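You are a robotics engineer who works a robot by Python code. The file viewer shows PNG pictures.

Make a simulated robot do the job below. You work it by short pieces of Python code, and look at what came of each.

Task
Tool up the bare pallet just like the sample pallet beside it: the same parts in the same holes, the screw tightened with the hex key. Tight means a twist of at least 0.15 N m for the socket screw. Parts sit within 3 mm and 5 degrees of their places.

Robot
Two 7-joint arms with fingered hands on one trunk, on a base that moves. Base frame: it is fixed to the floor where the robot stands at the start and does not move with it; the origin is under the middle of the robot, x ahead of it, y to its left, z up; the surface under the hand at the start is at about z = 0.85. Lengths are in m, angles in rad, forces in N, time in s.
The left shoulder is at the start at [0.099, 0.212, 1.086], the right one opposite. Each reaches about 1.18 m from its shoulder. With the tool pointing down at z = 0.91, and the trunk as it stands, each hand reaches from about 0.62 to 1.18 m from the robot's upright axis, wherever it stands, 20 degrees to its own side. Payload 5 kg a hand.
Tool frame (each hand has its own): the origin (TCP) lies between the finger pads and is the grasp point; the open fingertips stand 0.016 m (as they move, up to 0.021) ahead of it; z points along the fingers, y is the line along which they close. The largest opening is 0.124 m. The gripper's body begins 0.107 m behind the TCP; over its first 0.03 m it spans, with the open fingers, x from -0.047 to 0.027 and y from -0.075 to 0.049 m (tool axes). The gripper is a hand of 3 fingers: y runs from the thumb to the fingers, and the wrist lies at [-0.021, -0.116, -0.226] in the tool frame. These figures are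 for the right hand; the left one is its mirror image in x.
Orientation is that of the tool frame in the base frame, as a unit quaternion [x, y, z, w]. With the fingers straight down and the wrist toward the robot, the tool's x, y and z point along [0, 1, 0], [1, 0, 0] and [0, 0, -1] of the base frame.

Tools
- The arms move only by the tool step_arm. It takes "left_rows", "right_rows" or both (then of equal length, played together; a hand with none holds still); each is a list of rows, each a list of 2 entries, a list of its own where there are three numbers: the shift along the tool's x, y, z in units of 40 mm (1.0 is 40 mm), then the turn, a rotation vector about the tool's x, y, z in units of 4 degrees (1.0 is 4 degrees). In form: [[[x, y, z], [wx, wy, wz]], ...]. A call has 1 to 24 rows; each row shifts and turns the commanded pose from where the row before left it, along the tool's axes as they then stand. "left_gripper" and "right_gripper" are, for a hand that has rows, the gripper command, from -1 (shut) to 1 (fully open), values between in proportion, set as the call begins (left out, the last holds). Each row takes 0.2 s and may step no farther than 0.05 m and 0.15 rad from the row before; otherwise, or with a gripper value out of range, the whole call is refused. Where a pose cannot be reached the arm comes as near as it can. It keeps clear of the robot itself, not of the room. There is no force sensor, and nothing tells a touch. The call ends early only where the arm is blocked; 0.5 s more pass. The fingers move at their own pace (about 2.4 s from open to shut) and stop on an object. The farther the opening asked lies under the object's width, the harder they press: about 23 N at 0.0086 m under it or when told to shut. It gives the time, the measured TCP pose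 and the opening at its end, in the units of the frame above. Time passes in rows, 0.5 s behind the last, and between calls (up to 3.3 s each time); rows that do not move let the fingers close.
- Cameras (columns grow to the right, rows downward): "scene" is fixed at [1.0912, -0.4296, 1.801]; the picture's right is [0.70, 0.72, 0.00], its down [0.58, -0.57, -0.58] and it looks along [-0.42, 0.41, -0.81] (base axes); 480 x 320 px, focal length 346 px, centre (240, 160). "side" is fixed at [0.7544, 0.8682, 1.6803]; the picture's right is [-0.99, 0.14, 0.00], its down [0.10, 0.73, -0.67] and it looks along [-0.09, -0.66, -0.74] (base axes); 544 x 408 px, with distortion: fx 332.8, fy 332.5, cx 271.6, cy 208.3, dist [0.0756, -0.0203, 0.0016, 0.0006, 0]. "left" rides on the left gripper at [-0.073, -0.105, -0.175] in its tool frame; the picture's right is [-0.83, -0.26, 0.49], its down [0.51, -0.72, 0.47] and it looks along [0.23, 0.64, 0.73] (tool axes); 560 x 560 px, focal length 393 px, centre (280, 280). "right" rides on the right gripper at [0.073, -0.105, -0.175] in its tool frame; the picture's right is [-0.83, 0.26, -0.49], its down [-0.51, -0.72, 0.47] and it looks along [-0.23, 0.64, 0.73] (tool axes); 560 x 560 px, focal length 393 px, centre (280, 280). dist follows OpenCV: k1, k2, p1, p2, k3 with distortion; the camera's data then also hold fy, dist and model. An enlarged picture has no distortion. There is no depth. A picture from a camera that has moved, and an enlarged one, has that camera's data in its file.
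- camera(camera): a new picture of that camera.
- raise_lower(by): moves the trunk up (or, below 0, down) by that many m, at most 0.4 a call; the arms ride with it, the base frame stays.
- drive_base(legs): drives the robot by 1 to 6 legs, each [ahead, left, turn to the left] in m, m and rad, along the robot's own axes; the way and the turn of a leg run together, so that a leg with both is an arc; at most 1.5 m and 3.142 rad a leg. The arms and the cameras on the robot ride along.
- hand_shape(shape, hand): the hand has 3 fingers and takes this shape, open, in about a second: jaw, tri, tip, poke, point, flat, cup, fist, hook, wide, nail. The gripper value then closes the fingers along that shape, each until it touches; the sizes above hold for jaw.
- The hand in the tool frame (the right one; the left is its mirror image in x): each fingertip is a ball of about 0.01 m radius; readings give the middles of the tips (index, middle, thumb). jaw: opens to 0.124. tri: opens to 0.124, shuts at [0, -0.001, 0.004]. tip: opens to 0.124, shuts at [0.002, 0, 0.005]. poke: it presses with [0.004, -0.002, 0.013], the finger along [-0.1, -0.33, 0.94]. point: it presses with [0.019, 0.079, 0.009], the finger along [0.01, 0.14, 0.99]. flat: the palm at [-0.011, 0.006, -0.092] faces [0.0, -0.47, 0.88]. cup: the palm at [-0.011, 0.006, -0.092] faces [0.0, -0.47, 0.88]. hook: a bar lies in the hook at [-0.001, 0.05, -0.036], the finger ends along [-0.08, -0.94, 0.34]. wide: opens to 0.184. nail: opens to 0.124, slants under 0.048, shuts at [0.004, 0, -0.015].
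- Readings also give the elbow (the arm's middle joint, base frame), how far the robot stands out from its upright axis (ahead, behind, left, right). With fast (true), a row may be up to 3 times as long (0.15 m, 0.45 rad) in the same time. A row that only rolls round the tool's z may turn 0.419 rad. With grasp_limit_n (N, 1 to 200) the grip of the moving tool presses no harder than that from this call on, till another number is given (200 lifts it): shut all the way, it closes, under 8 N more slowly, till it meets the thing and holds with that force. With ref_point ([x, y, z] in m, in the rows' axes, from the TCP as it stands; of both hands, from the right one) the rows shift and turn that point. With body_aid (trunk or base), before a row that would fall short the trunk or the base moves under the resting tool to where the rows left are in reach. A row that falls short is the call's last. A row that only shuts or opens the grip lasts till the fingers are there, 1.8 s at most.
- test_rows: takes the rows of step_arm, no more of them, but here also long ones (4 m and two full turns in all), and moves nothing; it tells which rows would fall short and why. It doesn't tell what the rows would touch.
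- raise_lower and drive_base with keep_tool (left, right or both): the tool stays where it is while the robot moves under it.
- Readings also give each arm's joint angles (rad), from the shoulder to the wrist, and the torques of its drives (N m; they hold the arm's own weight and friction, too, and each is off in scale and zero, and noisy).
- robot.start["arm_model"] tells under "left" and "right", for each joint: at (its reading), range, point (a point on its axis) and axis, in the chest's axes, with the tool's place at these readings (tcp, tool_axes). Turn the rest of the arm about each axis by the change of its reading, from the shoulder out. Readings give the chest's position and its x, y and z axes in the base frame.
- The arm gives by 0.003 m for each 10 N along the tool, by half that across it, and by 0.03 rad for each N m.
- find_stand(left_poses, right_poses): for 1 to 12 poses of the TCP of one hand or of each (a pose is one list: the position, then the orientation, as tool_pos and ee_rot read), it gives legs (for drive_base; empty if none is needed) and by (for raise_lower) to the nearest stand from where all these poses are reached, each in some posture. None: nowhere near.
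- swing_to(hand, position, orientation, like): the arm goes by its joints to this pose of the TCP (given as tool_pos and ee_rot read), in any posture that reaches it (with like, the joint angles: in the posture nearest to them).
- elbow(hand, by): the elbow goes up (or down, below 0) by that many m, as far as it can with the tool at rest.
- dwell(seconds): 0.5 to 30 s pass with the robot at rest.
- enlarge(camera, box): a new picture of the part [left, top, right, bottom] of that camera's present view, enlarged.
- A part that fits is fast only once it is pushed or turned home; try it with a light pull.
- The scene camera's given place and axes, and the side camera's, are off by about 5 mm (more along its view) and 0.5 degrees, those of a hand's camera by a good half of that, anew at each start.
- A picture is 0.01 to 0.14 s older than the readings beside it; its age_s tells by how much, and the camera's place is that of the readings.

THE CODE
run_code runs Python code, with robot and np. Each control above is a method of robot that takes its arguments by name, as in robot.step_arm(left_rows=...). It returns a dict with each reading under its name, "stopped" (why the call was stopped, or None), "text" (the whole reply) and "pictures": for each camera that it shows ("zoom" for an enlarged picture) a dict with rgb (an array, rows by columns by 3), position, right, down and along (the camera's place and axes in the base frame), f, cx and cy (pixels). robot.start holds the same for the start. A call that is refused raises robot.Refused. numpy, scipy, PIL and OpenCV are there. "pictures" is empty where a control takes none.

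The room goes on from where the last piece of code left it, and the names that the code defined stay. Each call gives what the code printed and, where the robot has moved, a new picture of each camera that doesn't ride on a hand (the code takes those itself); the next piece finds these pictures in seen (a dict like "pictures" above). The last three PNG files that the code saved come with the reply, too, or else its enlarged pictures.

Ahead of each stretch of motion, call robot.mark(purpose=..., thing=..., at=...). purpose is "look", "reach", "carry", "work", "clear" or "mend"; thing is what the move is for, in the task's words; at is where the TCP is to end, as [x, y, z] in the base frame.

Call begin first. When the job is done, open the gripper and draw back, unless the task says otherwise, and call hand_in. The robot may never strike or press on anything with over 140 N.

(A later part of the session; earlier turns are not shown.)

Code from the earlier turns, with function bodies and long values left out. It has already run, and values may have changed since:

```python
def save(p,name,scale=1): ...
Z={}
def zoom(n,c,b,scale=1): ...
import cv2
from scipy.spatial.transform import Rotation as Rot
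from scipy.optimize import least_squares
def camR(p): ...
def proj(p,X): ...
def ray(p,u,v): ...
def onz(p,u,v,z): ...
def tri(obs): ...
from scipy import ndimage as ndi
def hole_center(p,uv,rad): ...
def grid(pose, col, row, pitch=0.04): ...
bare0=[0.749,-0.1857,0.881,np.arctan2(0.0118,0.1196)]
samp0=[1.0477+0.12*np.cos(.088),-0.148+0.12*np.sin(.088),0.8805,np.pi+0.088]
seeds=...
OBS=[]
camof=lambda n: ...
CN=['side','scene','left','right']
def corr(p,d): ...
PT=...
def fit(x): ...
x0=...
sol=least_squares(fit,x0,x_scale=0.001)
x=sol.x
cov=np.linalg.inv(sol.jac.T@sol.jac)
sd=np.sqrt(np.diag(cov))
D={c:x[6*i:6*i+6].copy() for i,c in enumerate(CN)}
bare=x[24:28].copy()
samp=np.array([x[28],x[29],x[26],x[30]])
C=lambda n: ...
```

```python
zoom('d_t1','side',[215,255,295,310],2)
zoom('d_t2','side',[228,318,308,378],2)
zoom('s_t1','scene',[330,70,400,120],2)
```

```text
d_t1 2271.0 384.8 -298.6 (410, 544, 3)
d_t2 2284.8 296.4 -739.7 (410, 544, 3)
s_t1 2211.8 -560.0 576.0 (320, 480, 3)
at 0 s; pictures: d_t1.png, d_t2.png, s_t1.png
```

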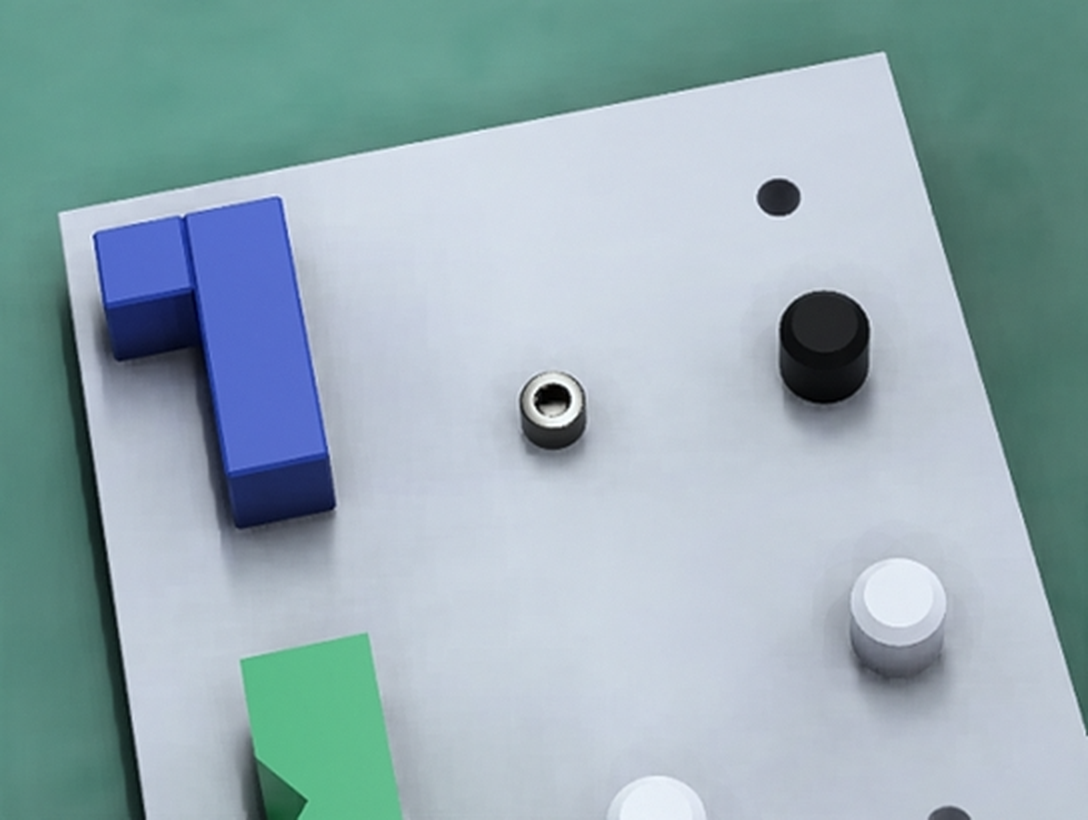

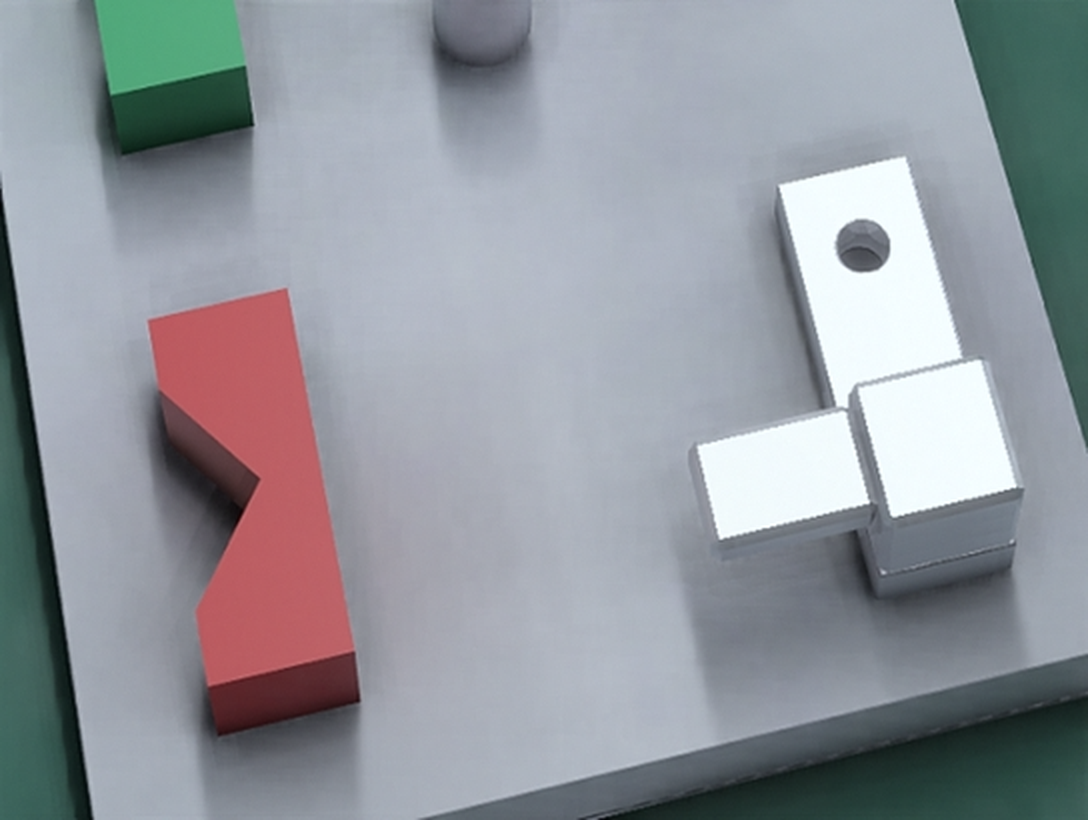

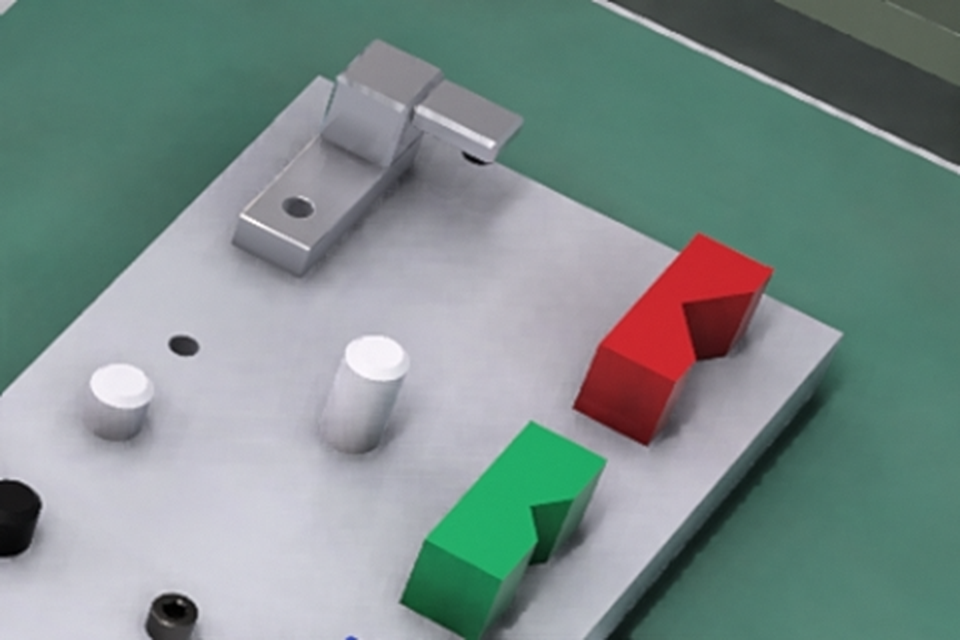

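```python
def T2(*obs,sc=2):
    X,r=tri([(C(n),u/sc,v/sc) for n,u,v in obs]); return X,r.max()
def show(name,*obs):
    X,r=T2(*obs); print(name,X,'res %.4f'%r); return X
red=[show('red1',('d_t2',288,288),('s_t1',600,345)),show('red2',('d_t2',148,321),('s_t1',677,381)),show('red3',('d_t2',209,686),('s_t1',773,268)),show('red4',('d_t2',355,651),('s_t1',699,233))]
show('redV',('d_t2',260,479),('s_t1',682,303))
print('red bottom',onz(C('d_t2'),218/2,735/2,0.8745),onz(C('d_t2'),360/2,701/2,0.8745))
red=np.array(red);print(red.mean(0),[np.linalg.norm(red[i]-red[(i+1)%4]) for i in range(4)],np.degrees(np.arctan2(*(red[3]+red[2]-red[0]-red[1])[1::-1])))
blue=np.array([show('b1',('d_t1',281,196),('l_tray',536,233)),show('b2',('d_t1',328,455),('l_tray',308,387)),show('b3',('d_t1',227,474),('l_tray',277,319)),show('b4',('d_t1',185,215),('l_tray',500,163)),show('b5',('d_t1',94,233),('l_tray',469,105)),show('b6',('d_t1',105,304),('l_tray',403,152))])
print(blue[:4].mean(0),[np.linalg.norm(blue[i]-blue[(i+1)%4]) for i in range(4)],np.degrees(np.arctan2(*(blue[1]+blue[2]-blue[0]-blue[3])[1::-1])))
show('bluebot',('d_t1',335,509),('l_tray',354,418))
show('screw',('d_t1',552,399),('l_tray',453,559),('s_t1',174,607))
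show('black',('d_t1',824,322),('l_tray',551,797))
show('short',('d_t1',898,593),('s_t1',121,382))
show('tall',('d_tray',534,373),('s_t1',377,353))
show('clamphole',('d_t2',863,245),('s_t1',298,207))
show('cl1',('d_t2',906,157),('s_t1',240,213));show('cl2',('d_t2',778,185),('s_t1',309,247))
show('post1',('d_t2',982,360),('s_t1',343,75));show('post2',('d_t2',857,387),('s_t1',406,104));show('post3',('d_t2',893,517),('s_t1',441,69));show('post4',('d_t2',1018,488),('s_t1',378,40))
show('arm1',('d_t2',696,445),('s_t1',493,141));show('arm2',('d_t2',720,541),('s_t1',522,117))
show('key long end',('d_key',456*2/1.5,456*2/1.5),('s_key',565,103))
show('key short end',('d_key',301*2/1.5,189*2/1.5),('s_key',486,455))
show('key mark',('d_key',440*2/1.5,296*2/1.5),('s_key',461,233))
print('sample:')
def inpal(X,pose):
    a=pose[3];d=X-pose[:3];return np.array([d[0]*np.cos(a)+d[1]*np.sin(a),d[0]*np.sin(a)-d[1]*np.cos(a),d[2]])*1000
for n,o in dict(tall=[('d_sample2',351,189),('r_sample',779,471)],black=[('d_sample2',485,378),('r_sample',451,419)],screw=[('d_sample2',746,242),('r_sample',494,650),('l_sample',878,248)],
  red1=[('d_sample2',461,88),('r_sample',907,636)],red2=[('d_sample2',651,62),('r_sample',853,752)],red3=[('d_sample2',649,108),('r_sample',777,709)],red4=[('d_sample2',458,133),('r_sample',834,591)],
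  b1=[('d_sample2',279,596),('r_sample',216,123)],b2=[('d_sample2',493,565),('r_sample',114,215)],b3=[('d_sample2',500,475),('r_sample',259,303)],b4=[('d_sample2',285,549),('r_sample',281,164)],
  cl1=[('d_sample2',792,228),('r_sample',519,730),('l_sample',962,257)],cl2=[('d_sample2',799,396),('r_sample',253,615),('l_sample',732,460)]).items():
    X,r=T2(*o);print(n,inpal(X,samp).round(1),round(r,4))
```

```text
red1 [0.7642 0.5636 0.9003] res 0.0003
red2 [0.7879 0.5661 0.9009] res 0.0001
red3 [0.7821 0.6257 0.9009] res 0.0001
red4 [0.7586 0.6235 0.9005] res 0.0002
redV [0.7714 0.5946 0.9007] res 0.0001
red bottom [0.7823 0.6254 0.8745] [0.7585 0.6233 0.8745]
[0.7732 0.5947 0.9006] [np.float64(0.023923439610655076), np.float64(0.05985004863171673), np.float64(0.023594512323962882), np.float64(0.06017831121777366)] 95.47604679619756
b1 [0.7836 0.3643 0.8961] res 0.0002
b2 [0.7782 0.4233 0.8956] res 0.0001
b3 [0.7973 0.4251 0.8958] res 0.0004
b4 [0.8031 0.3659 0.896 ] res 0.0004
b5 [0.821  0.3675 0.8954] res 0.0000
b6 [0.819  0.3849 0.8961] res 0.0005
[0.7905 0.3947 0.8959] [np.float64(0.059189992329751376), np.float64(0.01919402801552407), np.float64(0.05945753910815981), np.float64(0.019539153374083573)] 95.38406307389458
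bluebot [0.7785 0.4233 0.8746] res 0.0002
screw [0.7338 0.4096 0.8831] res 0.0004
black [0.679  0.404  0.8899] res 0.0000
short [0.6734 0.4638 0.8902] res 0.0001
tall [0.7244 0.5093 0.9062] res 0.0000
clamphole [0.6641 0.5643 0.8868] res 0.0001
cl1 [0.6537 0.5499 0.8867] res 0.0001
cl2 [0.6769 0.5519 0.8872] res 0.0001
post1 [0.6508 0.595  0.9106] res 0.0004
post2 [0.6719 0.5968 0.9114] res 0.0001
post3 [0.6698 0.6179 0.9108] res 0.0002
post4 [0.6488 0.616  0.9103] res 0.0003
arm1 [0.6992 0.6022 0.9109] res 0.0004
arm2 [0.6983 0.6177 0.9103] res 0.0003
key long end [0.9094 0.2691 0.8683] res 0.0000
key short end [0.9504 0.1807 0.8684] res 0.0000
key mark [0.914  0.2218 0.8708] res 0.0001
sample:
tall [ 1.  40.5 30.9] 0.0004
black [ 40.8 121.   15.5] 0.0002
screw [120.   80.2  20. ] 0.0002
red1 [ 29.9 -10.9  26.1] 0.0001
red2 [90.6 -9.6 27.2] 0.0
red3 [90.1 12.9 26. ] 0.0001
red4 [30.3 12.6 26.1] 0.0001
b1 [ -9.9 209.5  21.4] 0.0001
b2 [ 49.5 210.1  21.2] 0.0001
b3 [ 49.6 172.2  21.2] 0.0001
b4 [ -9.5 191.   21.9] 0.0003
cl1 [132.1  66.5  11.5] 0.0003
cl2 [131.4 133.7   0.5] 0.0003
at 0 s; pictures: none, as the robot has not moved
```

```python
AM=robot.start['arm_model']
S0=robot.start
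def chest(st):
    return np.array(st['chest position']),np.array(st['chest axes']).T
def fk(hand,q,ch=None,full=False):
    m=AM[hand];cp,cR=ch if ch is not None else chest(S0)
    R=np.eye(3);t=np.zeros(3);pts=[];axs=[]
    for i in range(7):
        a=np.array(m['axis'][i]);a=a/np.linalg.norm(a);p=np.array(m['point'][i])
        pts.append(cp+cR@(R@p+t));axs.append(cR@R@a)
        th=q[i]-m['at'][i];K=np.array([[0,-a[2],a[1]],[a[2],0,-a[0]],[-a[1],a[0],0]])
        Ri=np.eye(3)+np.sin(th)*K+(1-np.cos(th))*K@K
        t=t+R@(p-Ri@p);R=R@Ri
    P=cp+cR@(R@np.array(m['tcp'])+t);Rt=cR@R@np.array(m['tool_axes']).T
    return (P,Rt,np.array(pts),np.array(axs)) if full else (P,Rt)
for h in['left','right']:
    P,R,pts,axs=fk(h,S0[h+'_joint angles'],full=True);print(P,R,pts)
def Rdown(psi):
    y=np.array([np.cos(psi),np.sin(psi),0]);z=np.array([0,0,-1.]);return np.c_[np.cross(y,z),y,z]
def ik(hand,P,R,q0,ch=None,it=60,mg=0.03):
    rg=np.array(AM[hand]['range']);lo,hi=rg[:,0]+mg,rg[:,1]-mg;q=np.clip(np.array(q0,float),lo,hi)
    for k in range(it):
        p,r,pts,axs=fk(hand,q,ch,True)
        e=np.r_[P-p,0.3*Rot.from_matrix(R@r.T).as_rotvec()]
        if np.linalg.norm(e)<2e-4:break
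        J=np.r_[np.cross(axs,p-pts).T,0.3*axs.T]
        free=np.ones(7,bool)
        for _ in range(3):
            Jf=J*free;dq=Jf.T@np.linalg.solve(Jf@Jf.T+1e-4*np.eye(6),e)
            bad=((q<=lo)&(dq<0))|((q>=hi)&(dq>0))
            if not bad.any():break
            free&=~bad
        dq*=min(1,0.3/max(np.abs(dq).max(),1e-9));q=np.clip(q+dq,lo,hi)
    return q,np.linalg.norm(e)
def sweep(hand,P,ch=None,Rf=Rdown):
    q=np.array(S0[hand+'_joint angles']);P0,_=fk(hand,q)
    for s in np.linspace(0,1,10): q,e=ik(hand,P0+(P-P0)*s,Rf(0),q,ch)
    out={}
    for sg in(1,-1):
        qq=q.copy()
        for d in range(0,280,10):
            qq,e=ik(hand,P,Rf(np.radians(sg*d)),qq,ch);out[sg*d]=e<1e-3
    return ''.join(('#' if out[d] else '.')+('|' if d%90==0 else '') for d in range(-270,280,10))
for n,P in dict(red=[.773,.595,.895],clamp=[.66,.6,.9],blue=[.79,.395,.89],black=[.679,.404,.888],key=[.914,.22,.875],B1=[.806,-.183,.9],D3=[.874,-.256,.9],A6=[.786,-.386,.9]).items():
    for h in['left','right']:print('%6s %5s'%(n,h),sweep(h,np.array(P)))
```

```text
[0.6189 0.3325 1.1494] [[ 0.001   1.     -0.0004]
 [ 1.     -0.001   0.0019]
 [ 0.0019 -0.0004 -1.    ]] [[0.0988 0.1275 1.0869]
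 [0.0988 0.2113 1.0869]
 [0.171  0.3336 1.0656]
 [0.3612 0.6107 1.0434]
 [0.4248 0.5434 1.1559]
 [0.5033 0.3536 1.375 ]
 [0.5363 0.3536 1.3311]]
[ 0.6865 -0.2343  1.1019] [[ 0.0018  0.9999  0.0007]
 [ 1.     -0.0018  0.0015]
 [ 0.0015  0.0007 -0.9999]] [[ 0.0988 -0.1284  1.0869]
 [ 0.0988 -0.2121  1.0869]
 [ 0.1886 -0.3226  1.0683]
 [ 0.4213 -0.5651  1.0475]
 [ 0.4901 -0.4776  1.1418]
 [ 0.5706 -0.2557  1.3273]
 [ 0.6037 -0.2557  1.2834]]
   red  left .|.........|...######|#########|#########|########.|.........|
   red right .|.........|.........|.........|.........|.........|.........|
 clamp  left .|.........|#########|#########|#########|######...|.........|
 clamp right .|.........|.........|.........|.........|.........|.........|
  blue  left .|.......##|#########|#########|#########|######...|.........|
  blue right #|##.......|.........|......###|######...|.........|.........|
 black  left .|......###|#########|#########|#########|####.....|.........|
 black right #|#####....|.........|......###|#######..|.........|.........|
   key  left .|.........|...######|#########|#########|######...|.........|
   key right #|#........|.........|..#######|####.....|.........|.........|
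    B1  left .|.........|#########|#########|#########|##.......|.........|
    B1 right #|#########|#########|#########|####.....|.........|.........|
    D3  left .|.........|......###|#########|######...|.........|.........|
    D3 right #|#########|#########|#########|###......|.........|.........|
    A6  left .|.........|......###|#########|##.......|.........|.........|
    A6 right #|#########|#########|#########|##.......|.........|.........|
at 0 s; pictures: none, as the robot has not moved
```

```python
zoom('d_lhand','side',[250,115,350,205],2)
zoom('s_rhand','scene',[115,115,235,220],2)
zoom('l_key','left',[345,170,438,263],2)
for u,v in [(257,108),(372,407),(103,127),(52,407)]:
    print(onz(corr(S0['pictures']['side'],D['side']),u,v,0.85))
```

```text
d_lhand 1520.5 143.0 424.5 (410, 544, 3)
s_rhand 1053.2 438.1 137.1 (320, 480, 3)
l_key 2367.9 -391.4 662.4 (560, 560, 3)
[ 0.6352 -0.5015  0.85  ]
[0.5132 0.7319 0.85  ]
[ 1.3081 -0.4407  0.85  ]
[1.2053 0.6381 0.85  ]
at 0 s; pictures: d_lhand.png, s_rhand.png, l_key.png
```

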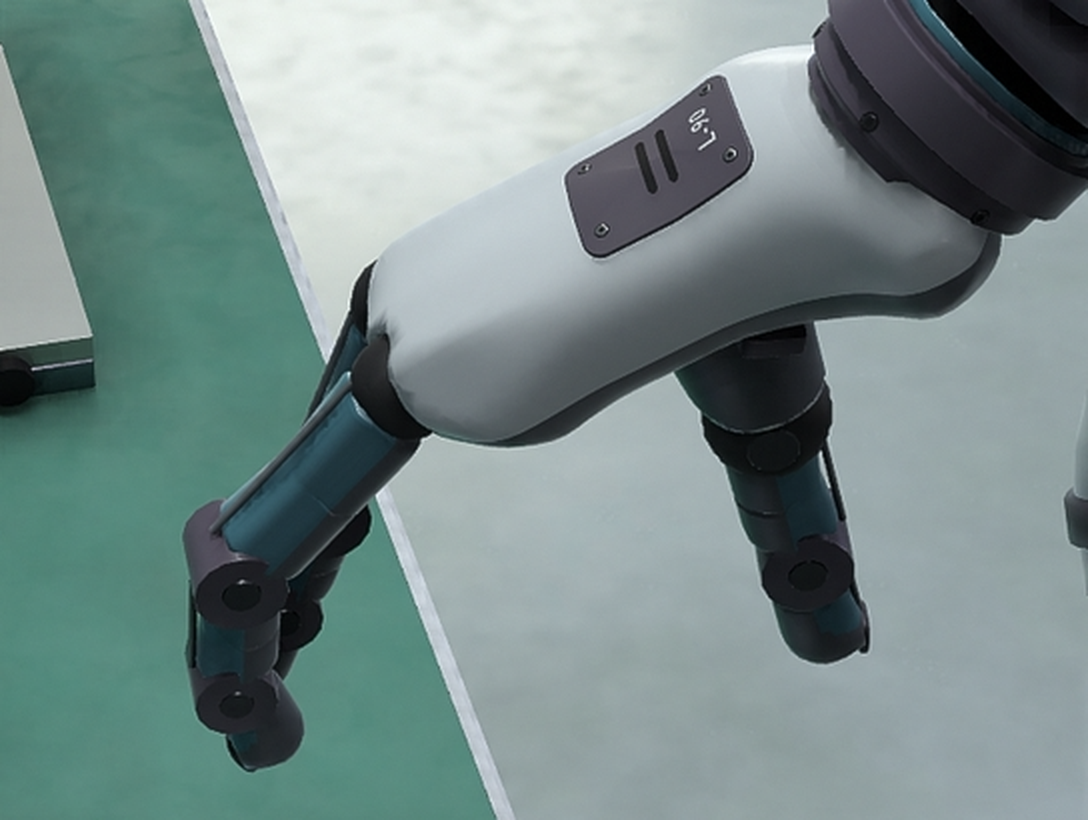

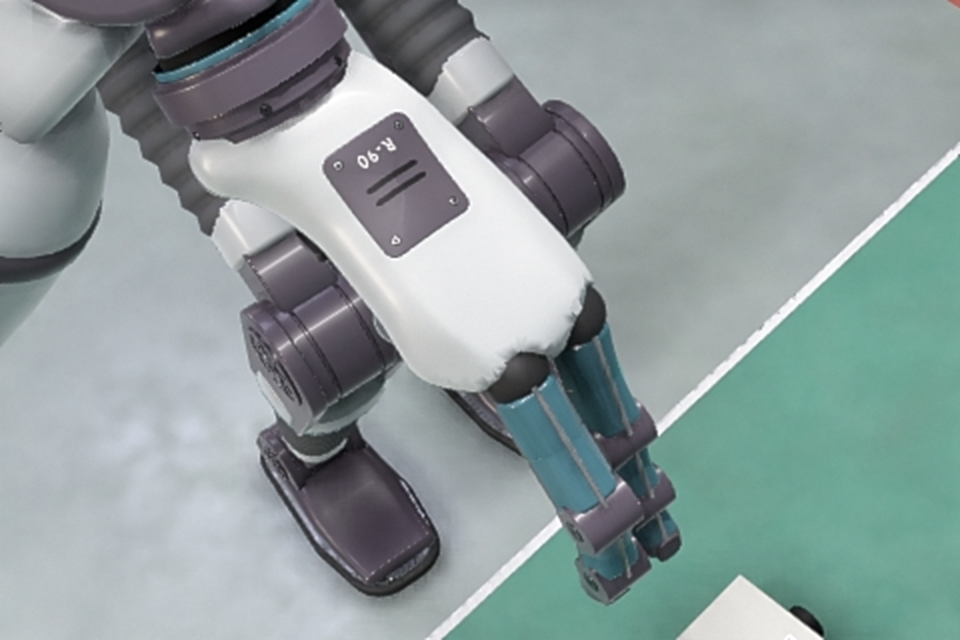

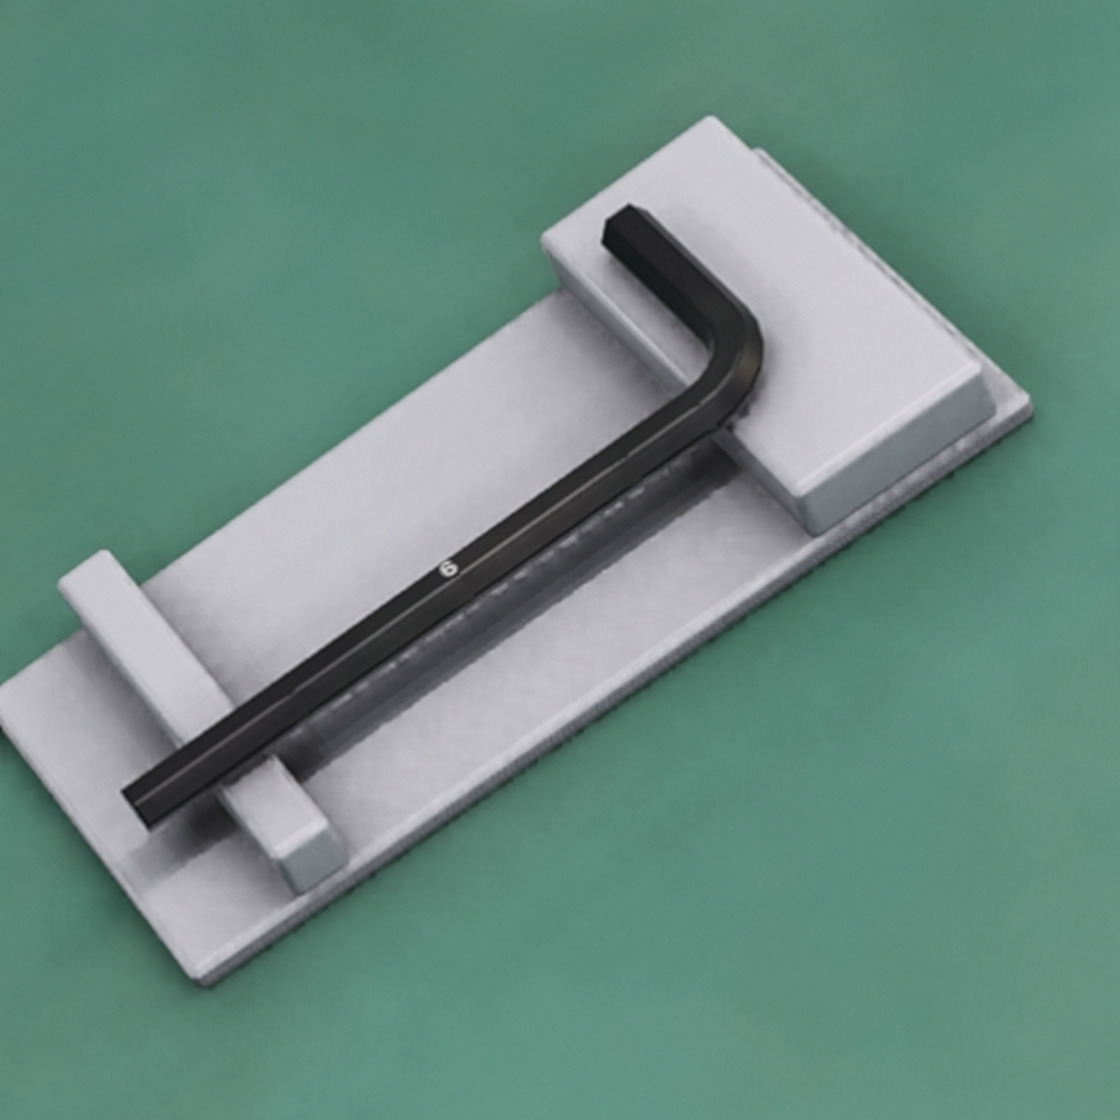

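```python
from scipy.spatial.transform import Slerp
ST=dict(S0)
def meas(hand,st=None):
    st=st or ST
    return np.array(st[hand+'_tool_pos'],float),Rot.from_quat(st[hand+'_ee_rot']).as_matrix()
CMD={h:(meas(h)[0],Rdown(0)) for h in('left','right')}
def Rpose(psi,pitch=0,roll=0):
    """degrees. pitch>0: fingers swing forward (+y tool); roll: about tool y"""
    return Rdown(np.radians(psi))@Rot.from_euler('x',-pitch,degrees=True).as_matrix()@Rot.from_euler('y',roll,degrees=True).as_matrix()
def dense(start,wps,blend=0.03):
    Ps=[start[0]]+[np.array(w[0],float) for w in wps];Rs=[start[1]]+[w[1] for w in wps]
    P=[Ps[0]];Q=[Rot.from_matrix(Rs[0]).as_quat()]
    for i in range(1,len(Ps)):
        rv=Rot.from_matrix(Rs[i-1].T@Rs[i]).as_rotvec()
        n=max(2,int(max(np.linalg.norm(Ps[i]-Ps[i-1]),np.linalg.norm(rv)/3)/0.001))
        for s in np.linspace(0,1,n+1)[1:]:
            P.append(Ps[i-1]+(Ps[i]-Ps[i-1])*s);q=Rot.from_matrix(Rs[i-1]@Rot.from_rotvec(rv*s).as_matrix()).as_quat()
            Q.append(q if q@Q[-1]>0 else -q)
    A=np.c_[np.array(P),np.array(Q)]
    if len(wps)>1 and blend>0:
        k=int(blend/0.001);B=A.copy()
        for i in range(len(A)):
            w=min(k,i,len(A)-1-i);B[i]=A[i-w:i+w+1].mean(0)
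        A=B
    return A[:,:3],Rot.from_quat(A[:,3:])
def sample(P,R,vmax=0.045,wmax=0.135,n=None,ease=True):
    ds=np.maximum(np.linalg.norm(np.diff(P,axis=0),axis=1)/vmax,(R[:-1].inv()*R[1:]).magnitude()/wmax)+1e-9
    s=np.r_[0,np.cumsum(ds)];L=s[-1]
    def prof(n):
        v=np.ones(n)
        if ease and n>=3: v[0]=.5;v[-1]=.4
        if ease and n>=6: v[0]=.35;v[1]=.75;v[-2]=.65;v[-1]=.25
        return v
    if n is None:
        n=1
        while prof(n).sum()<L:n+=1
    v=prof(n);t=np.clip(np.cumsum(v)/v.sum()*L,0,L)
    Pn=np.c_[[np.interp(t,s,P[:,i]) for i in range(3)]].T
    return list(zip(Pn,Slerp(s,R)(t).as_matrix()))
def torows(start,poses):
    rows=[];p,r=start
    for P,R in poses:
        rows.append([(r.T@(P-p)/0.04).tolist(),(Rot.from_matrix(r.T@R).as_rotvec()/np.radians(4)).tolist()]);p,r=P,R
    return rows
def plan(hand,wps,blend=0.03,**k):
    return sample(*dense(CMD[hand],wps,blend),**k)
def yaw(R): return np.degrees(np.arctan2(R[1,1],R[0,1]))
def status(hands=('left','right')):
    for h in hands:
        P,R=meas(h)
        print(h,P,'psi %.1f'%yaw(R),'err mm',((P-CMD[h][0])*1000).round(1),'deg',np.degrees(Rot.from_matrix(R@CMD[h][1].T).as_rotvec()).round(2),'grip',ST[h+'_grip_width'])
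        print('   tips',(np.array(ST[h+'_fingertips'])*1000).round(1).tolist(),'q',ST[h+'_joint angles'])
def upd(r):
    for k,v in r.items():
        if k!='pictures':ST[k]=v
    if r.get('stopped'):print('STOPPED:',r['stopped'])
def play(left=None,right=None,lg=None,rg=None,quiet=False,**kw):
    n=max(len(left or []),len(right or []));seq={}
    for h,ps in(('left',left),('right',right)):
        if ps: seq[h]=list(ps)+[ps[-1]]*(n-len(ps))
    m=int(np.ceil(n/24));step=int(np.ceil(n/m))
    for i in range(0,n,step):
        a=dict(kw)
        for h,g in(('left',lg),('right',rg)):
            if h in seq:
                a[h+'_rows']=torows(CMD[h],seq[h][i:i+step])
                if g is not None:a[h+'_gripper']=float(g)
        r=robot.step_arm(**a);upd(r)
        for h in seq:CMD[h]=seq[h][i:i+step][-1]
        if r.get('stopped'):
            print(r['text']);break
    if not quiet:status(list(seq))
    return r
def test(left=None,right=None):
    a={}
    for h,ps in(('left',left),('right',right)):
        if ps:
            if len(ps)>24: ps=[ps[int(round(i))] for i in np.linspace(0,len(ps)-1,24)]
            a[h+'_rows']=torows(CMD[h],ps)
    print(robot.test_rows(**a)['text'])
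def grip(w): return 2*w/0.124-1
# camera mount in tool frame
MOUNT={}
for h in('left','right'):
    P,R=meas(h,S0);p=S0['pictures'][h];MOUNT[h]=(R.T@(p['position']-P),camR(p)@R);print(MOUNT[h])
def camat(h,P,R):
    t,M=MOUNT[h];A=M@R.T
    return dict(position=P+R@t,right=A[0],down=A[1],along=A[2],f=393.2,cx=280,cy=280)
Rpark=Rpose(22,15);cam=np.array([0.52,-0.56,1.08]);Ppark=cam-Rpark@MOUNT['right'][0];print(Ppark,'wrist',Ppark+Rpark@[-0.021,-0.116,-0.226])
print(proj(camat('right',Ppark,Rpark),np.array([grid(bare,c,r) for c,r in[(0,1),(1,0),(2,0),(3,2),(3,3),(1,3),(0,5),(1,5)]])))
print(proj(camat('right',Ppark,Rpark),np.array([Ppark+Rpark@t for t in[[0.009,0.071,0.004],[0,0,0],[0.01,0.05,-0.1],[0.01,0.06,-0.05]]])))
pr=plan('right',[(Ppark,Rpark)]);test(right=pr)
tall=np.array([0.7244,0.5093,0.8745])
pl=plan('left',[(tall+[0,0,0.095],Rpose(5.5))]);test(left=pl);print(len(pr),len(pl))
```

```text
(array([-0.0739, -0.1051, -0.1748]), array([[-0.8313, -0.2613,  0.4906],
       [ 0.5055, -0.7225,  0.4717],
       [ 0.2313,  0.6401,  0.7327]]))
(array([ 0.0732, -0.1063, -0.1751]), array([[-0.8284,  0.2624, -0.4949],
       [-0.5092, -0.7209,  0.4701],
       [-0.2334,  0.6414,  0.7308]]))
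[ 0.6846 -0.5725  0.9383] wrist [ 0.5344 -0.6558  1.1266]
[[-18.6437  68.8624]
 [ -8.6784  42.6553]
 [ 29.6458  46.5296]
 [117.4189  97.0915]
 [145.143  120.7451]
 [ 89.8357 126.7252]
 [126.1329 192.4309]
 [155.5525 182.8067]]
[[296.7791 263.5487]
 [283.4746 359.3352]
 [410.0745 175.5789]
 [342.9656 226.7522]]
right hand would fall short: row 8, 9, 10, 11 (row 8: joint 7 at its end (1 is at the shoulder); short by 0.009 m and 0.017 rad; another posture of the arm reaches the last pose; with body_aid the robot looks for a place from which the rows are in reach)
right fingertips at the last pose, as now bent (base frame): [[0.745, -0.537, 0.953], [0.756, -0.56, 0.952], [0.62, -0.598, 0.918]]
every row is in reach
left fingertips at the last pose, as now bent (base frame): [[0.795, 0.507, 0.967], [0.793, 0.532, 0.966], [0.652, 0.502, 0.969]]
11 9
at 0 s; pictures: scene, side
```

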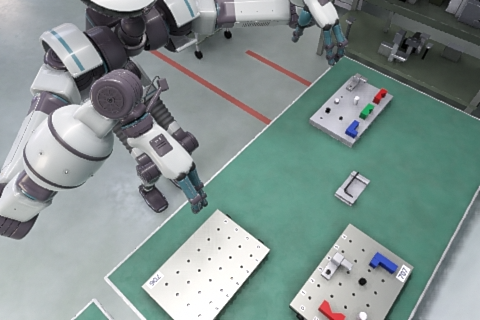

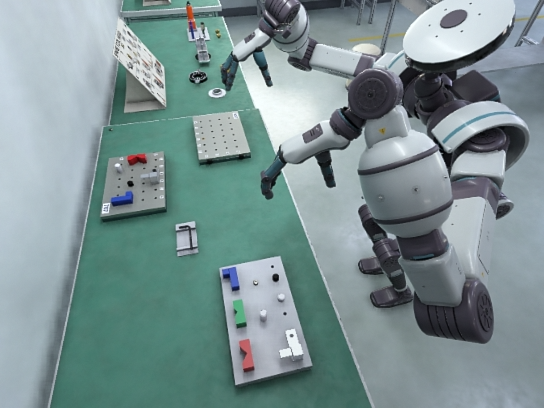

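```python
tg=np.array([grid(bare,c,r)+[0,0,dz] for c,r in[(0,1),(0.6,0),(2.3,0),(3,2),(3,3),(1,3),(0,5),(1,5)] for dz in(0,0.05)])
res=[]
for cam in [(0.52,-0.56,1.08),(0.50,-0.50,1.08),(0.50,-0.53,1.10)]:
  for psi in(10,20,30,40):
    for pitch in(0,15,30):
      for roll in(-40,-20,0,20,40):
        R=Rpose(psi,pitch,roll);P=np.array(cam)-R@MOUNT['right'][0]
        uv=proj(camat('right',P,R),tg)
        ok=(uv.min()>15) and np.all((uv[:,0]<255)|(uv[:,1]<150)) and uv.max()<545
        if not ok or P[2]<0.92:continue
        q=np.array(S0['right_joint angles'])
        for Pp,Rr in sample(*dense(CMD['right'],[(P,R)])):q,e=ik('right',Pp,Rr,q)
        if e<1e-3:print(cam,psi,pitch,roll,P,q.round(2),uv.min(0).round(),uv.max(0).round())
```

```text
(0.52, -0.56, 1.08) 40 30 0 [ 0.7047 -0.5007  0.9814] [ 0.35  2.37 -0.45  1.78 -2.16 -0.82 -2.22] [ 73. 171.] [225. 339.]
(0.5, -0.5, 1.08) 30 30 0 [ 0.6922 -0.4736  0.9814] [ 0.48  2.35 -0.46  1.96 -1.97 -0.56 -2.36] [ 45. 170.] [227. 352.]
(0.5, -0.53, 1.1) 30 30 0 [ 0.6922 -0.5036  1.0014] [ 0.49  2.38 -0.5   1.9  -2.04 -0.64 -2.26] [ 21. 170.] [194. 345.]
(0.5, -0.53, 1.1) 40 30 0 [ 0.6847 -0.4707  1.0014] [ 0.43  2.4  -0.47  1.88 -2.14 -0.78 -2.23] [ 96. 206.] [246. 376.]
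at 0 s; pictures: none, as the robot has not moved
```

```python
for cam,psi,pitch,roll in [((0.46,-0.58,1.08),35,30,0),((0.46,-0.58,1.08),35,22,0),((0.46,-0.58,1.08),25,20,0),((0.46,-0.58,1.10),25,10,-20),((0.46,-0.58,1.10),25,10,20)]:
    R=Rpose(psi,pitch,roll);P=np.array(cam)-R@MOUNT['right'][0]
    uv=proj(camat('right',P,R),tg)
    q=np.array(S0['right_joint angles']);ps=plan('right',[(P,R)])
    for Pp,Rr in ps:q,e=ik('right',Pp,Rr,q)
    print(cam,psi,pitch,roll,P,q.round(2),round(e,4),uv.min(0).round(),uv.max(0).round())
    test(right=ps)
```

```text
(0.46, -0.58, 1.08) 35 30 0 [ 0.6491 -0.537   0.9814] [ 0.5   2.37 -0.62  1.87 -2.14 -0.81 -2.27] 0.0 [ 78. 156.] [222. 303.]
right hand would fall short: row 7, 8, 9, 10 (row 7: joint 7 at its end (1 is at the shoulder); short by 0.04 m and 0.105 rad; another posture of the arm reaches the last pose; with body_aid the robot looks for a place from which the rows are in reach)
right fingertips at the last pose, as now bent (base frame): [[0.695, -0.493, 1.013], [0.711, -0.512, 1.013], [0.598, -0.572, 0.944]]
(0.46, -0.58, 1.08) 35 22 0 [ 0.6365 -0.5459  0.9574] [ 0.41  2.46 -0.64  1.86 -2.16 -0.81 -2.24] 0.0 [109. 103.] [252. 255.]
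right hand would fall short: row 7, 8, 9, 10 (row 7: joint 7 at its end (1 is at the shoulder); short by 0.043 m and 0.087 rad; another posture of the arm reaches the last pose; with body_aid the robot looks for a place from which the rows are in reach)
right fingertips at the last pose, as now bent (base frame): [[0.686, -0.499, 0.98], [0.701, -0.519, 0.98], [0.582, -0.583, 0.929]]
(0.46, -0.58, 1.08) 25 20 0 [ 0.6357 -0.5789  0.9518] [ 0.44  2.46 -0.68  1.88 -2.07 -0.69 -2.23] 0.0 [34. 42.] [202. 210.]
right hand would fall short: row 8, 9, 10, 11 (row 8: joint 7 at its end (1 is at the shoulder); short by 0.031 m and 0.052 rad; another posture of the arm reaches the last pose; with body_aid the robot looks for a place from which the rows are in reach)
right fingertips at the last pose, as now bent (base frame): [[0.693, -0.541, 0.972], [0.705, -0.564, 0.972], [0.575, -0.607, 0.925]]
(0.46, -0.58, 1.1) 25 10 -20 [ 0.6312 -0.6422  0.981 ] [ 0.58  2.48 -0.66  1.93 -2.24 -0.3  -2.27] 0.0 [ -21. -199.] [168.  79.]
right hand would fall short: row 9, 10, 11, 12 (row 9: joint 7 at its end (1 is at the shoulder); short by 0.022 m and 0.035 rad; another posture of the arm reaches the last pose; with body_aid the robot looks for a place from which the rows are in reach)
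right fingertips at the last pose, as now bent (base frame): [[0.692, -0.605, 0.987], [0.702, -0.627, 0.994], [0.567, -0.672, 0.967]]
(0.46, -0.58, 1.1) 25 10 20 [ 0.5885 -0.53    0.9317] [ 2.94  1.8  -2.07  2.05 -1.41  1.07 -2.97] 0.0931 [150.  88.] [300. 216.]
right hand would fall short: row 7, 8, 9, 10 (row 7: joint 7 at its end (1 is at the shoulder); short by 0.007 m and 0.017 rad; another posture of the arm reaches the last pose; with body_aid the robot looks for a place from which the rows are in reach)
right fingertips at the last pose, as now bent (base frame): [[0.647, -0.491, 0.943], [0.659, -0.511, 0.934], [0.524, -0.559, 0.917]]
at 0 s; pictures: scene, side
```

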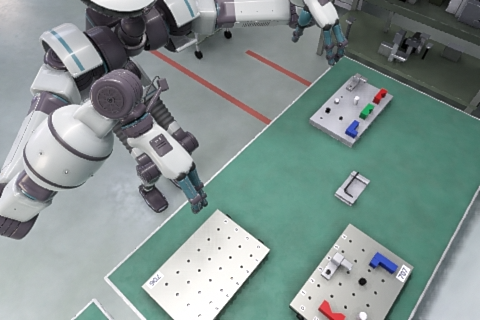

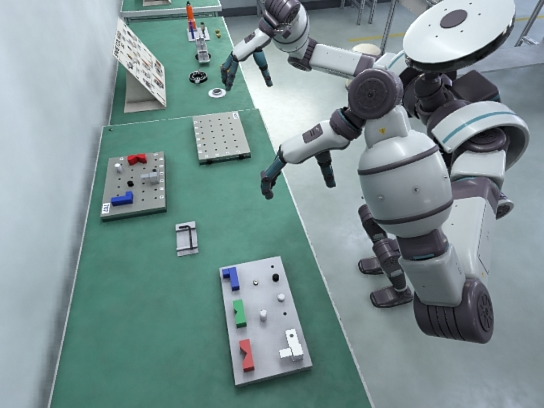

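```python
q0=np.array(S0['right_joint angles']);rgR=np.array(AM['right']['range'])
def cost(q,camdes):
    P,R=fk('right',q);c=camat('right',P,R);uv=proj(c,tg)
    tips=np.array([P+R@t for t in[[0.009,0.071,0.004],[-0.016,0.072,0.005],[0,-0.072,0.002],[0,0,0]]])
    return np.r_[(c['position']-camdes)*30,np.maximum(0,25-uv).ravel()*.1,np.maximum(0,uv[:,0]-235)*.1,np.maximum(0,uv[:,1]-500)*.1,(q-q0)*0.5,np.maximum(0,0.93-tips[:,2])*200,np.maximum(0,tips[:,1]+0.5)*50]
for camdes in[(0.46,-0.58,1.08),(0.45,-0.48,1.08),(0.55,-0.65,1.10),(0.7,-0.72,1.10)]:
    s=least_squares(cost,q0,bounds=(rgR[:,0]+0.08,rgR[:,1]-0.08),args=(np.array(camdes),))
    P,R=fk('right',s.x);c=camat('right',P,R);uv=proj(c,tg)
    e=Rot.from_matrix(Rdown(0).T@R).as_euler('ZXY',degrees=True)
    print(camdes,round(s.cost,2),s.x.round(2),P,'cam',c['position'],-e[0].round(),-e[1].round(),e[2].round(),uv.min(0).round(),uv.max(0).round())
```

```text
(0.46, -0.58, 1.08) 0.8 [ 2.56  1.9  -1.92  1.96 -0.93  0.65 -2.92] [ 0.5989 -0.5157  0.9384] cam [ 0.4585 -0.5818  1.0908] -13.0 6.0 53.0 [ 25. 221.] [207. 330.]
(0.45, -0.48, 1.08) 0.67 [ 1.97  1.84 -1.26  2.16 -1.59  0.75 -2.92] [ 0.5929 -0.5139  0.9473] cam [ 0.4414 -0.4749  1.0985] 10.0 13.0 3.0 [24. 25.] [230. 206.]
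(0.55, -0.65, 1.1) 0.73 [ 1.99  1.7  -1.49  1.72 -0.42  0.76 -2.92] [ 0.6531 -0.5244  0.9624] cam [ 0.5509 -0.6498  1.1078] -11.0 -13.0 72.0 [ 92. 270.] [235. 395.]
(0.7, -0.72, 1.1) 0.38 [ 1.49  1.35 -0.7   1.22 -0.63  1.93 -2.07] [ 0.6019 -0.5544  1.001 ] cam [ 0.7008 -0.7198  1.102 ] 41.0 -66.0 110.0 [25. 48.] [172. 197.]
at 0 s; pictures: none, as the robot has not moved
```

```python
def cost(q,camdes):
    P,R=fk('right',q);c=camat('right',P,R);uv=proj(c,tg)
    tips=np.array([P+R@t for t in[[0.009,0.071,0.004],[-0.016,0.072,0.005],[0,-0.072,0.002],[0,0,0]]])
    return np.r_[(c['position']-camdes)*30,np.maximum(0,35-uv).ravel()*.1,np.maximum(0,uv[:,0]-235)*.1,np.maximum(0,uv[:,1]-500)*.1,(q-q0)*0.5,np.maximum(0,0.905-tips[:,2])*200,np.maximum(0,tips[:,1]+0.48)*50]
cands=[]
for camdes in[(0.45,-0.52,1.03),(0.45,-0.56,1.03),(0.42,-0.48,1.03)]:
    s=least_squares(cost,q0,bounds=(rgR[:,0]+0.12,rgR[:,1]-0.12),args=(np.array(camdes),))
    P,R=fk('right',s.x);R=Rot.from_matrix(R).as_matrix();c=camat('right',P,R);uv=proj(c,tg)
    e=Rot.from_matrix(Rdown(0).T@R).as_euler('ZXY',degrees=True)
    print(camdes,round(s.cost,2),s.x.round(2),P,'cam',c['position'],-e[0].round(),-e[1].round(),e[2].round(),uv.min(0).round(),uv.max(0).round())
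    cands.append((P,R));test(right=plan('right',[((P+CMD['right'][0])/2+[0,-0.03,0.03],Slerp([0,1],Rot.from_matrix([CMD['right'][1],R]))(0.5).as_matrix()),(P,R)],blend=0.1))
```

```text
Traceback (most recent call last):
  File "code16", line 8, in <module>
    s=least_squares(cost,q0,bounds=(rgR[:,0]+0.12,rgR[:,1]-0.12),args=(np.array(camdes),))
ValueError: Initial guess is outside of provided bounds
at 0 s; pictures: none, as the robot has not moved
```

```python
cands=[]
for camdes in[(0.45,-0.52,1.03),(0.45,-0.56,1.03),(0.42,-0.48,1.03)]:
    s=least_squares(cost,np.clip(q0,rgR[:,0]+0.13,rgR[:,1]-0.13),bounds=(rgR[:,0]+0.12,rgR[:,1]-0.12),args=(np.array(camdes),))
    P,R=fk('right',s.x);R=Rot.from_matrix(R).as_matrix();c=camat('right',P,R);uv=proj(c,tg)
    e=Rot.from_matrix(Rdown(0).T@R).as_euler('ZXY',degrees=True)
    print(camdes,round(s.cost,2),s.x.round(2),P,'cam',c['position'],-e[0].round(),-e[1].round(),e[2].round(),uv.min(0).round(),uv.max(0).round())
    cands.append((P,R));test(right=plan('right',[((P+CMD['right'][0])/2+[0,-0.03,0.03],Slerp([0,1],Rot.from_matrix([CMD['right'][1],R]))(0.5).as_matrix()),(P,R)],blend=0.1))
```

```text
(0.45, -0.52, 1.03) 1.62 [ 2.85  1.97 -2.14  2.08 -1.23  0.63 -2.88] [ 0.5995 -0.4828  0.925 ] cam [ 0.4403 -0.5281  1.0662] -10.0 15.0 45.0 [ 34. 207.] [229. 300.]
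every row is in reach
right fingertips at the last pose, as now bent (base frame): [[0.667, -0.485, 0.947], [0.67, -0.502, 0.93], [0.531, -0.469, 0.904]]
(0.45, -0.56, 1.03) 1.28 [ 2.85  2.04 -2.27  2.06 -1.05  0.27 -2.6 ] [ 0.6239 -0.5132  0.9341] cam [ 0.4443 -0.5763  1.0393] -34.0 4.0 76.0 [ 34. 340.] [208. 500.]
every row is in reach
right fingertips at the last pose, as now bent (base frame): [[0.685, -0.547, 0.947], [0.685, -0.552, 0.923], [0.565, -0.471, 0.928]]
(0.42, -0.48, 1.03) 0.57 [ 1.73  1.91 -1.21  2.22 -1.93  0.3  -2.88] [ 0.6141 -0.5125  0.9397] cam [ 0.4199 -0.4744  1.0301] 22.0 27.0 -12.0 [35. 35.] [226. 235.]
every row is in reach
right fingertips at the last pose, as now bent (base frame): [[0.672, -0.48, 0.967], [0.68, -0.503, 0.971], [0.555, -0.536, 0.905]]
at 0 s; pictures: scene, side
```

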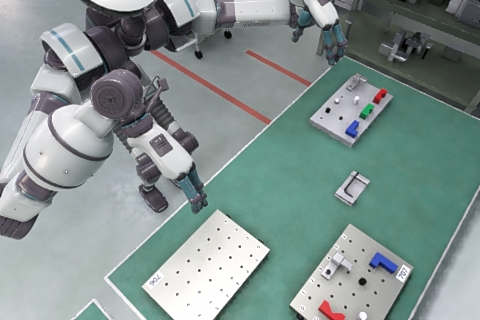

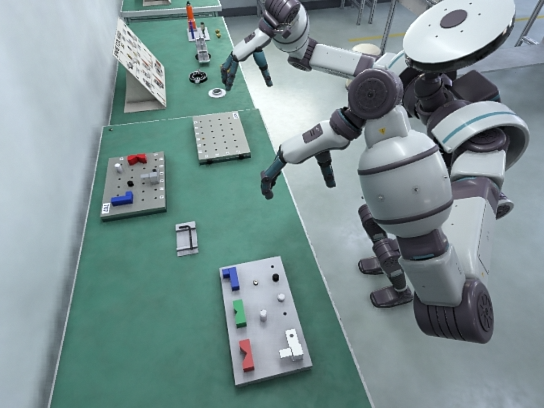

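```python
Ppark,Rpark=cands[2]
pr=plan('right',[((Ppark+CMD['right'][0])/2+[0,-0.03,0.03],Slerp([0,1],Rot.from_matrix([CMD['right'][1],Rpark]))(0.5).as_matrix()),(Ppark,Rpark)],blend=0.1)
Rg=Rpose(5.5)
Pg=np.array([0.7244,0.5093,0.955])-Rg@[0.003,0.0025,0]
pl=plan('left',[(Pg,Rg)],n=len(pr))
robot.mark(purpose='reach',thing='tall white pin',at=Pg.tolist())
r=play(left=pl,right=pr,lg=grip(0.036))
print(r['text'])
VIEW={}
def snap(name,cam,box=None,scale=2):
    r=robot.camera(camera=cam) if box is None else robot.enlarge(camera=cam,box=[int(round(b)) for b in box])
    upd({k:v for k,v in r.items() if k not in('text','stopped')})
    p=r['pictures'][cam if box is None else 'zoom'];p=dict(p);p['cam']=cam;p['st']=dict(ST);Z[name]=p
    if scale: save(p,name+'.png',scale)
    return p
snap('l1','left');snap('r1','right');print(ST['time_s'])
```

```text
left [0.7225 0.5038 0.9567] psi 5.4 err mm [ 0.3 -2.3  1.7] deg [-0.24 -0.09 -0.07] grip 0.0354
   tips [[-8.4, 27.1, 4.6], [16.2, 26.7, 4.9], [0.2, -28.4, 3.1]] q [1.534, 1.337, -0.586, 1.888, 1.199, -1.372, 0.539]
right [ 0.6124 -0.5106  0.9389] psi 22.3 err mm [-1.7  1.9 -0.8] deg [-0.14 -0.18  0.32] grip 0.1237
   tips [[8.3, 70.9, 3.7], [-15.8, 72.3, 5.0], [1.1, -71.9, 1.7]] q [1.504, 1.955, -1.056, 2.229, -2.033, 0.204, -2.735]
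time_s: 2.6
left_tool_pos: [0.7225, 0.5038, 0.9567]
left_ee_rot: [0.673, 0.74, -0.001, 0.002]
left_grip_width: 0.0354
left_shape: jaw
left_fingertips: [[-0.0084, 0.0271, 0.0046], [0.0162, 0.0267, 0.0049], [0.0002, -0.0284, 0.0031]]
left_joint angles: [1.534, 1.337, -0.586, 1.888, 1.199, -1.372, 0.539]
left_joint torques: [22.77, 23.95, 18.77, 1.38, -0.69, 1.17, 0.36]
left_elbow: [0.2191, 0.6712, 1.0307]
right_tool_pos: [0.6124, -0.5106, 0.9389]
right_ee_rot: [0.559, 0.789, 0.138, 0.216]
right_grip_width: 0.1237
right_shape: jaw
right_fingertips: [[0.0083, 0.0709, 0.0037], [-0.0158, 0.0723, 0.005], [0.0011, -0.0719, 0.0017]]
right_joint angles: [1.504, 1.955, -1.056, 2.229, -2.033, 0.204, -2.735]
right_joint torques: [7.99, 22.35, 17.07, -4.99, -0.21, -1.15, 0.3]
right_elbow: [-0.0061, -0.668, 1.1961]
left joints allow a turn about the tool's z of: [3.316, -2.618]
right joints allow a turn about the tool's z of: [6.109, 0.0]
trunk travel left (down, up): [-0.275, 0.288]
robot x, y, heading: [-0.0008, -0.0021, 0.0]
stands out: [0.797, 0.297, 0.758, 0.748]
chest position: [0.0826, -0.0003, 1.0983]
chest axes: [[0.8073, 0.0, -0.5902], [0.0, 1.0, 0.0], [0.5902, 0.0, 0.8073]]
2.6
at 3 s; pictures: scene, side, l1.png, r1.png
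```

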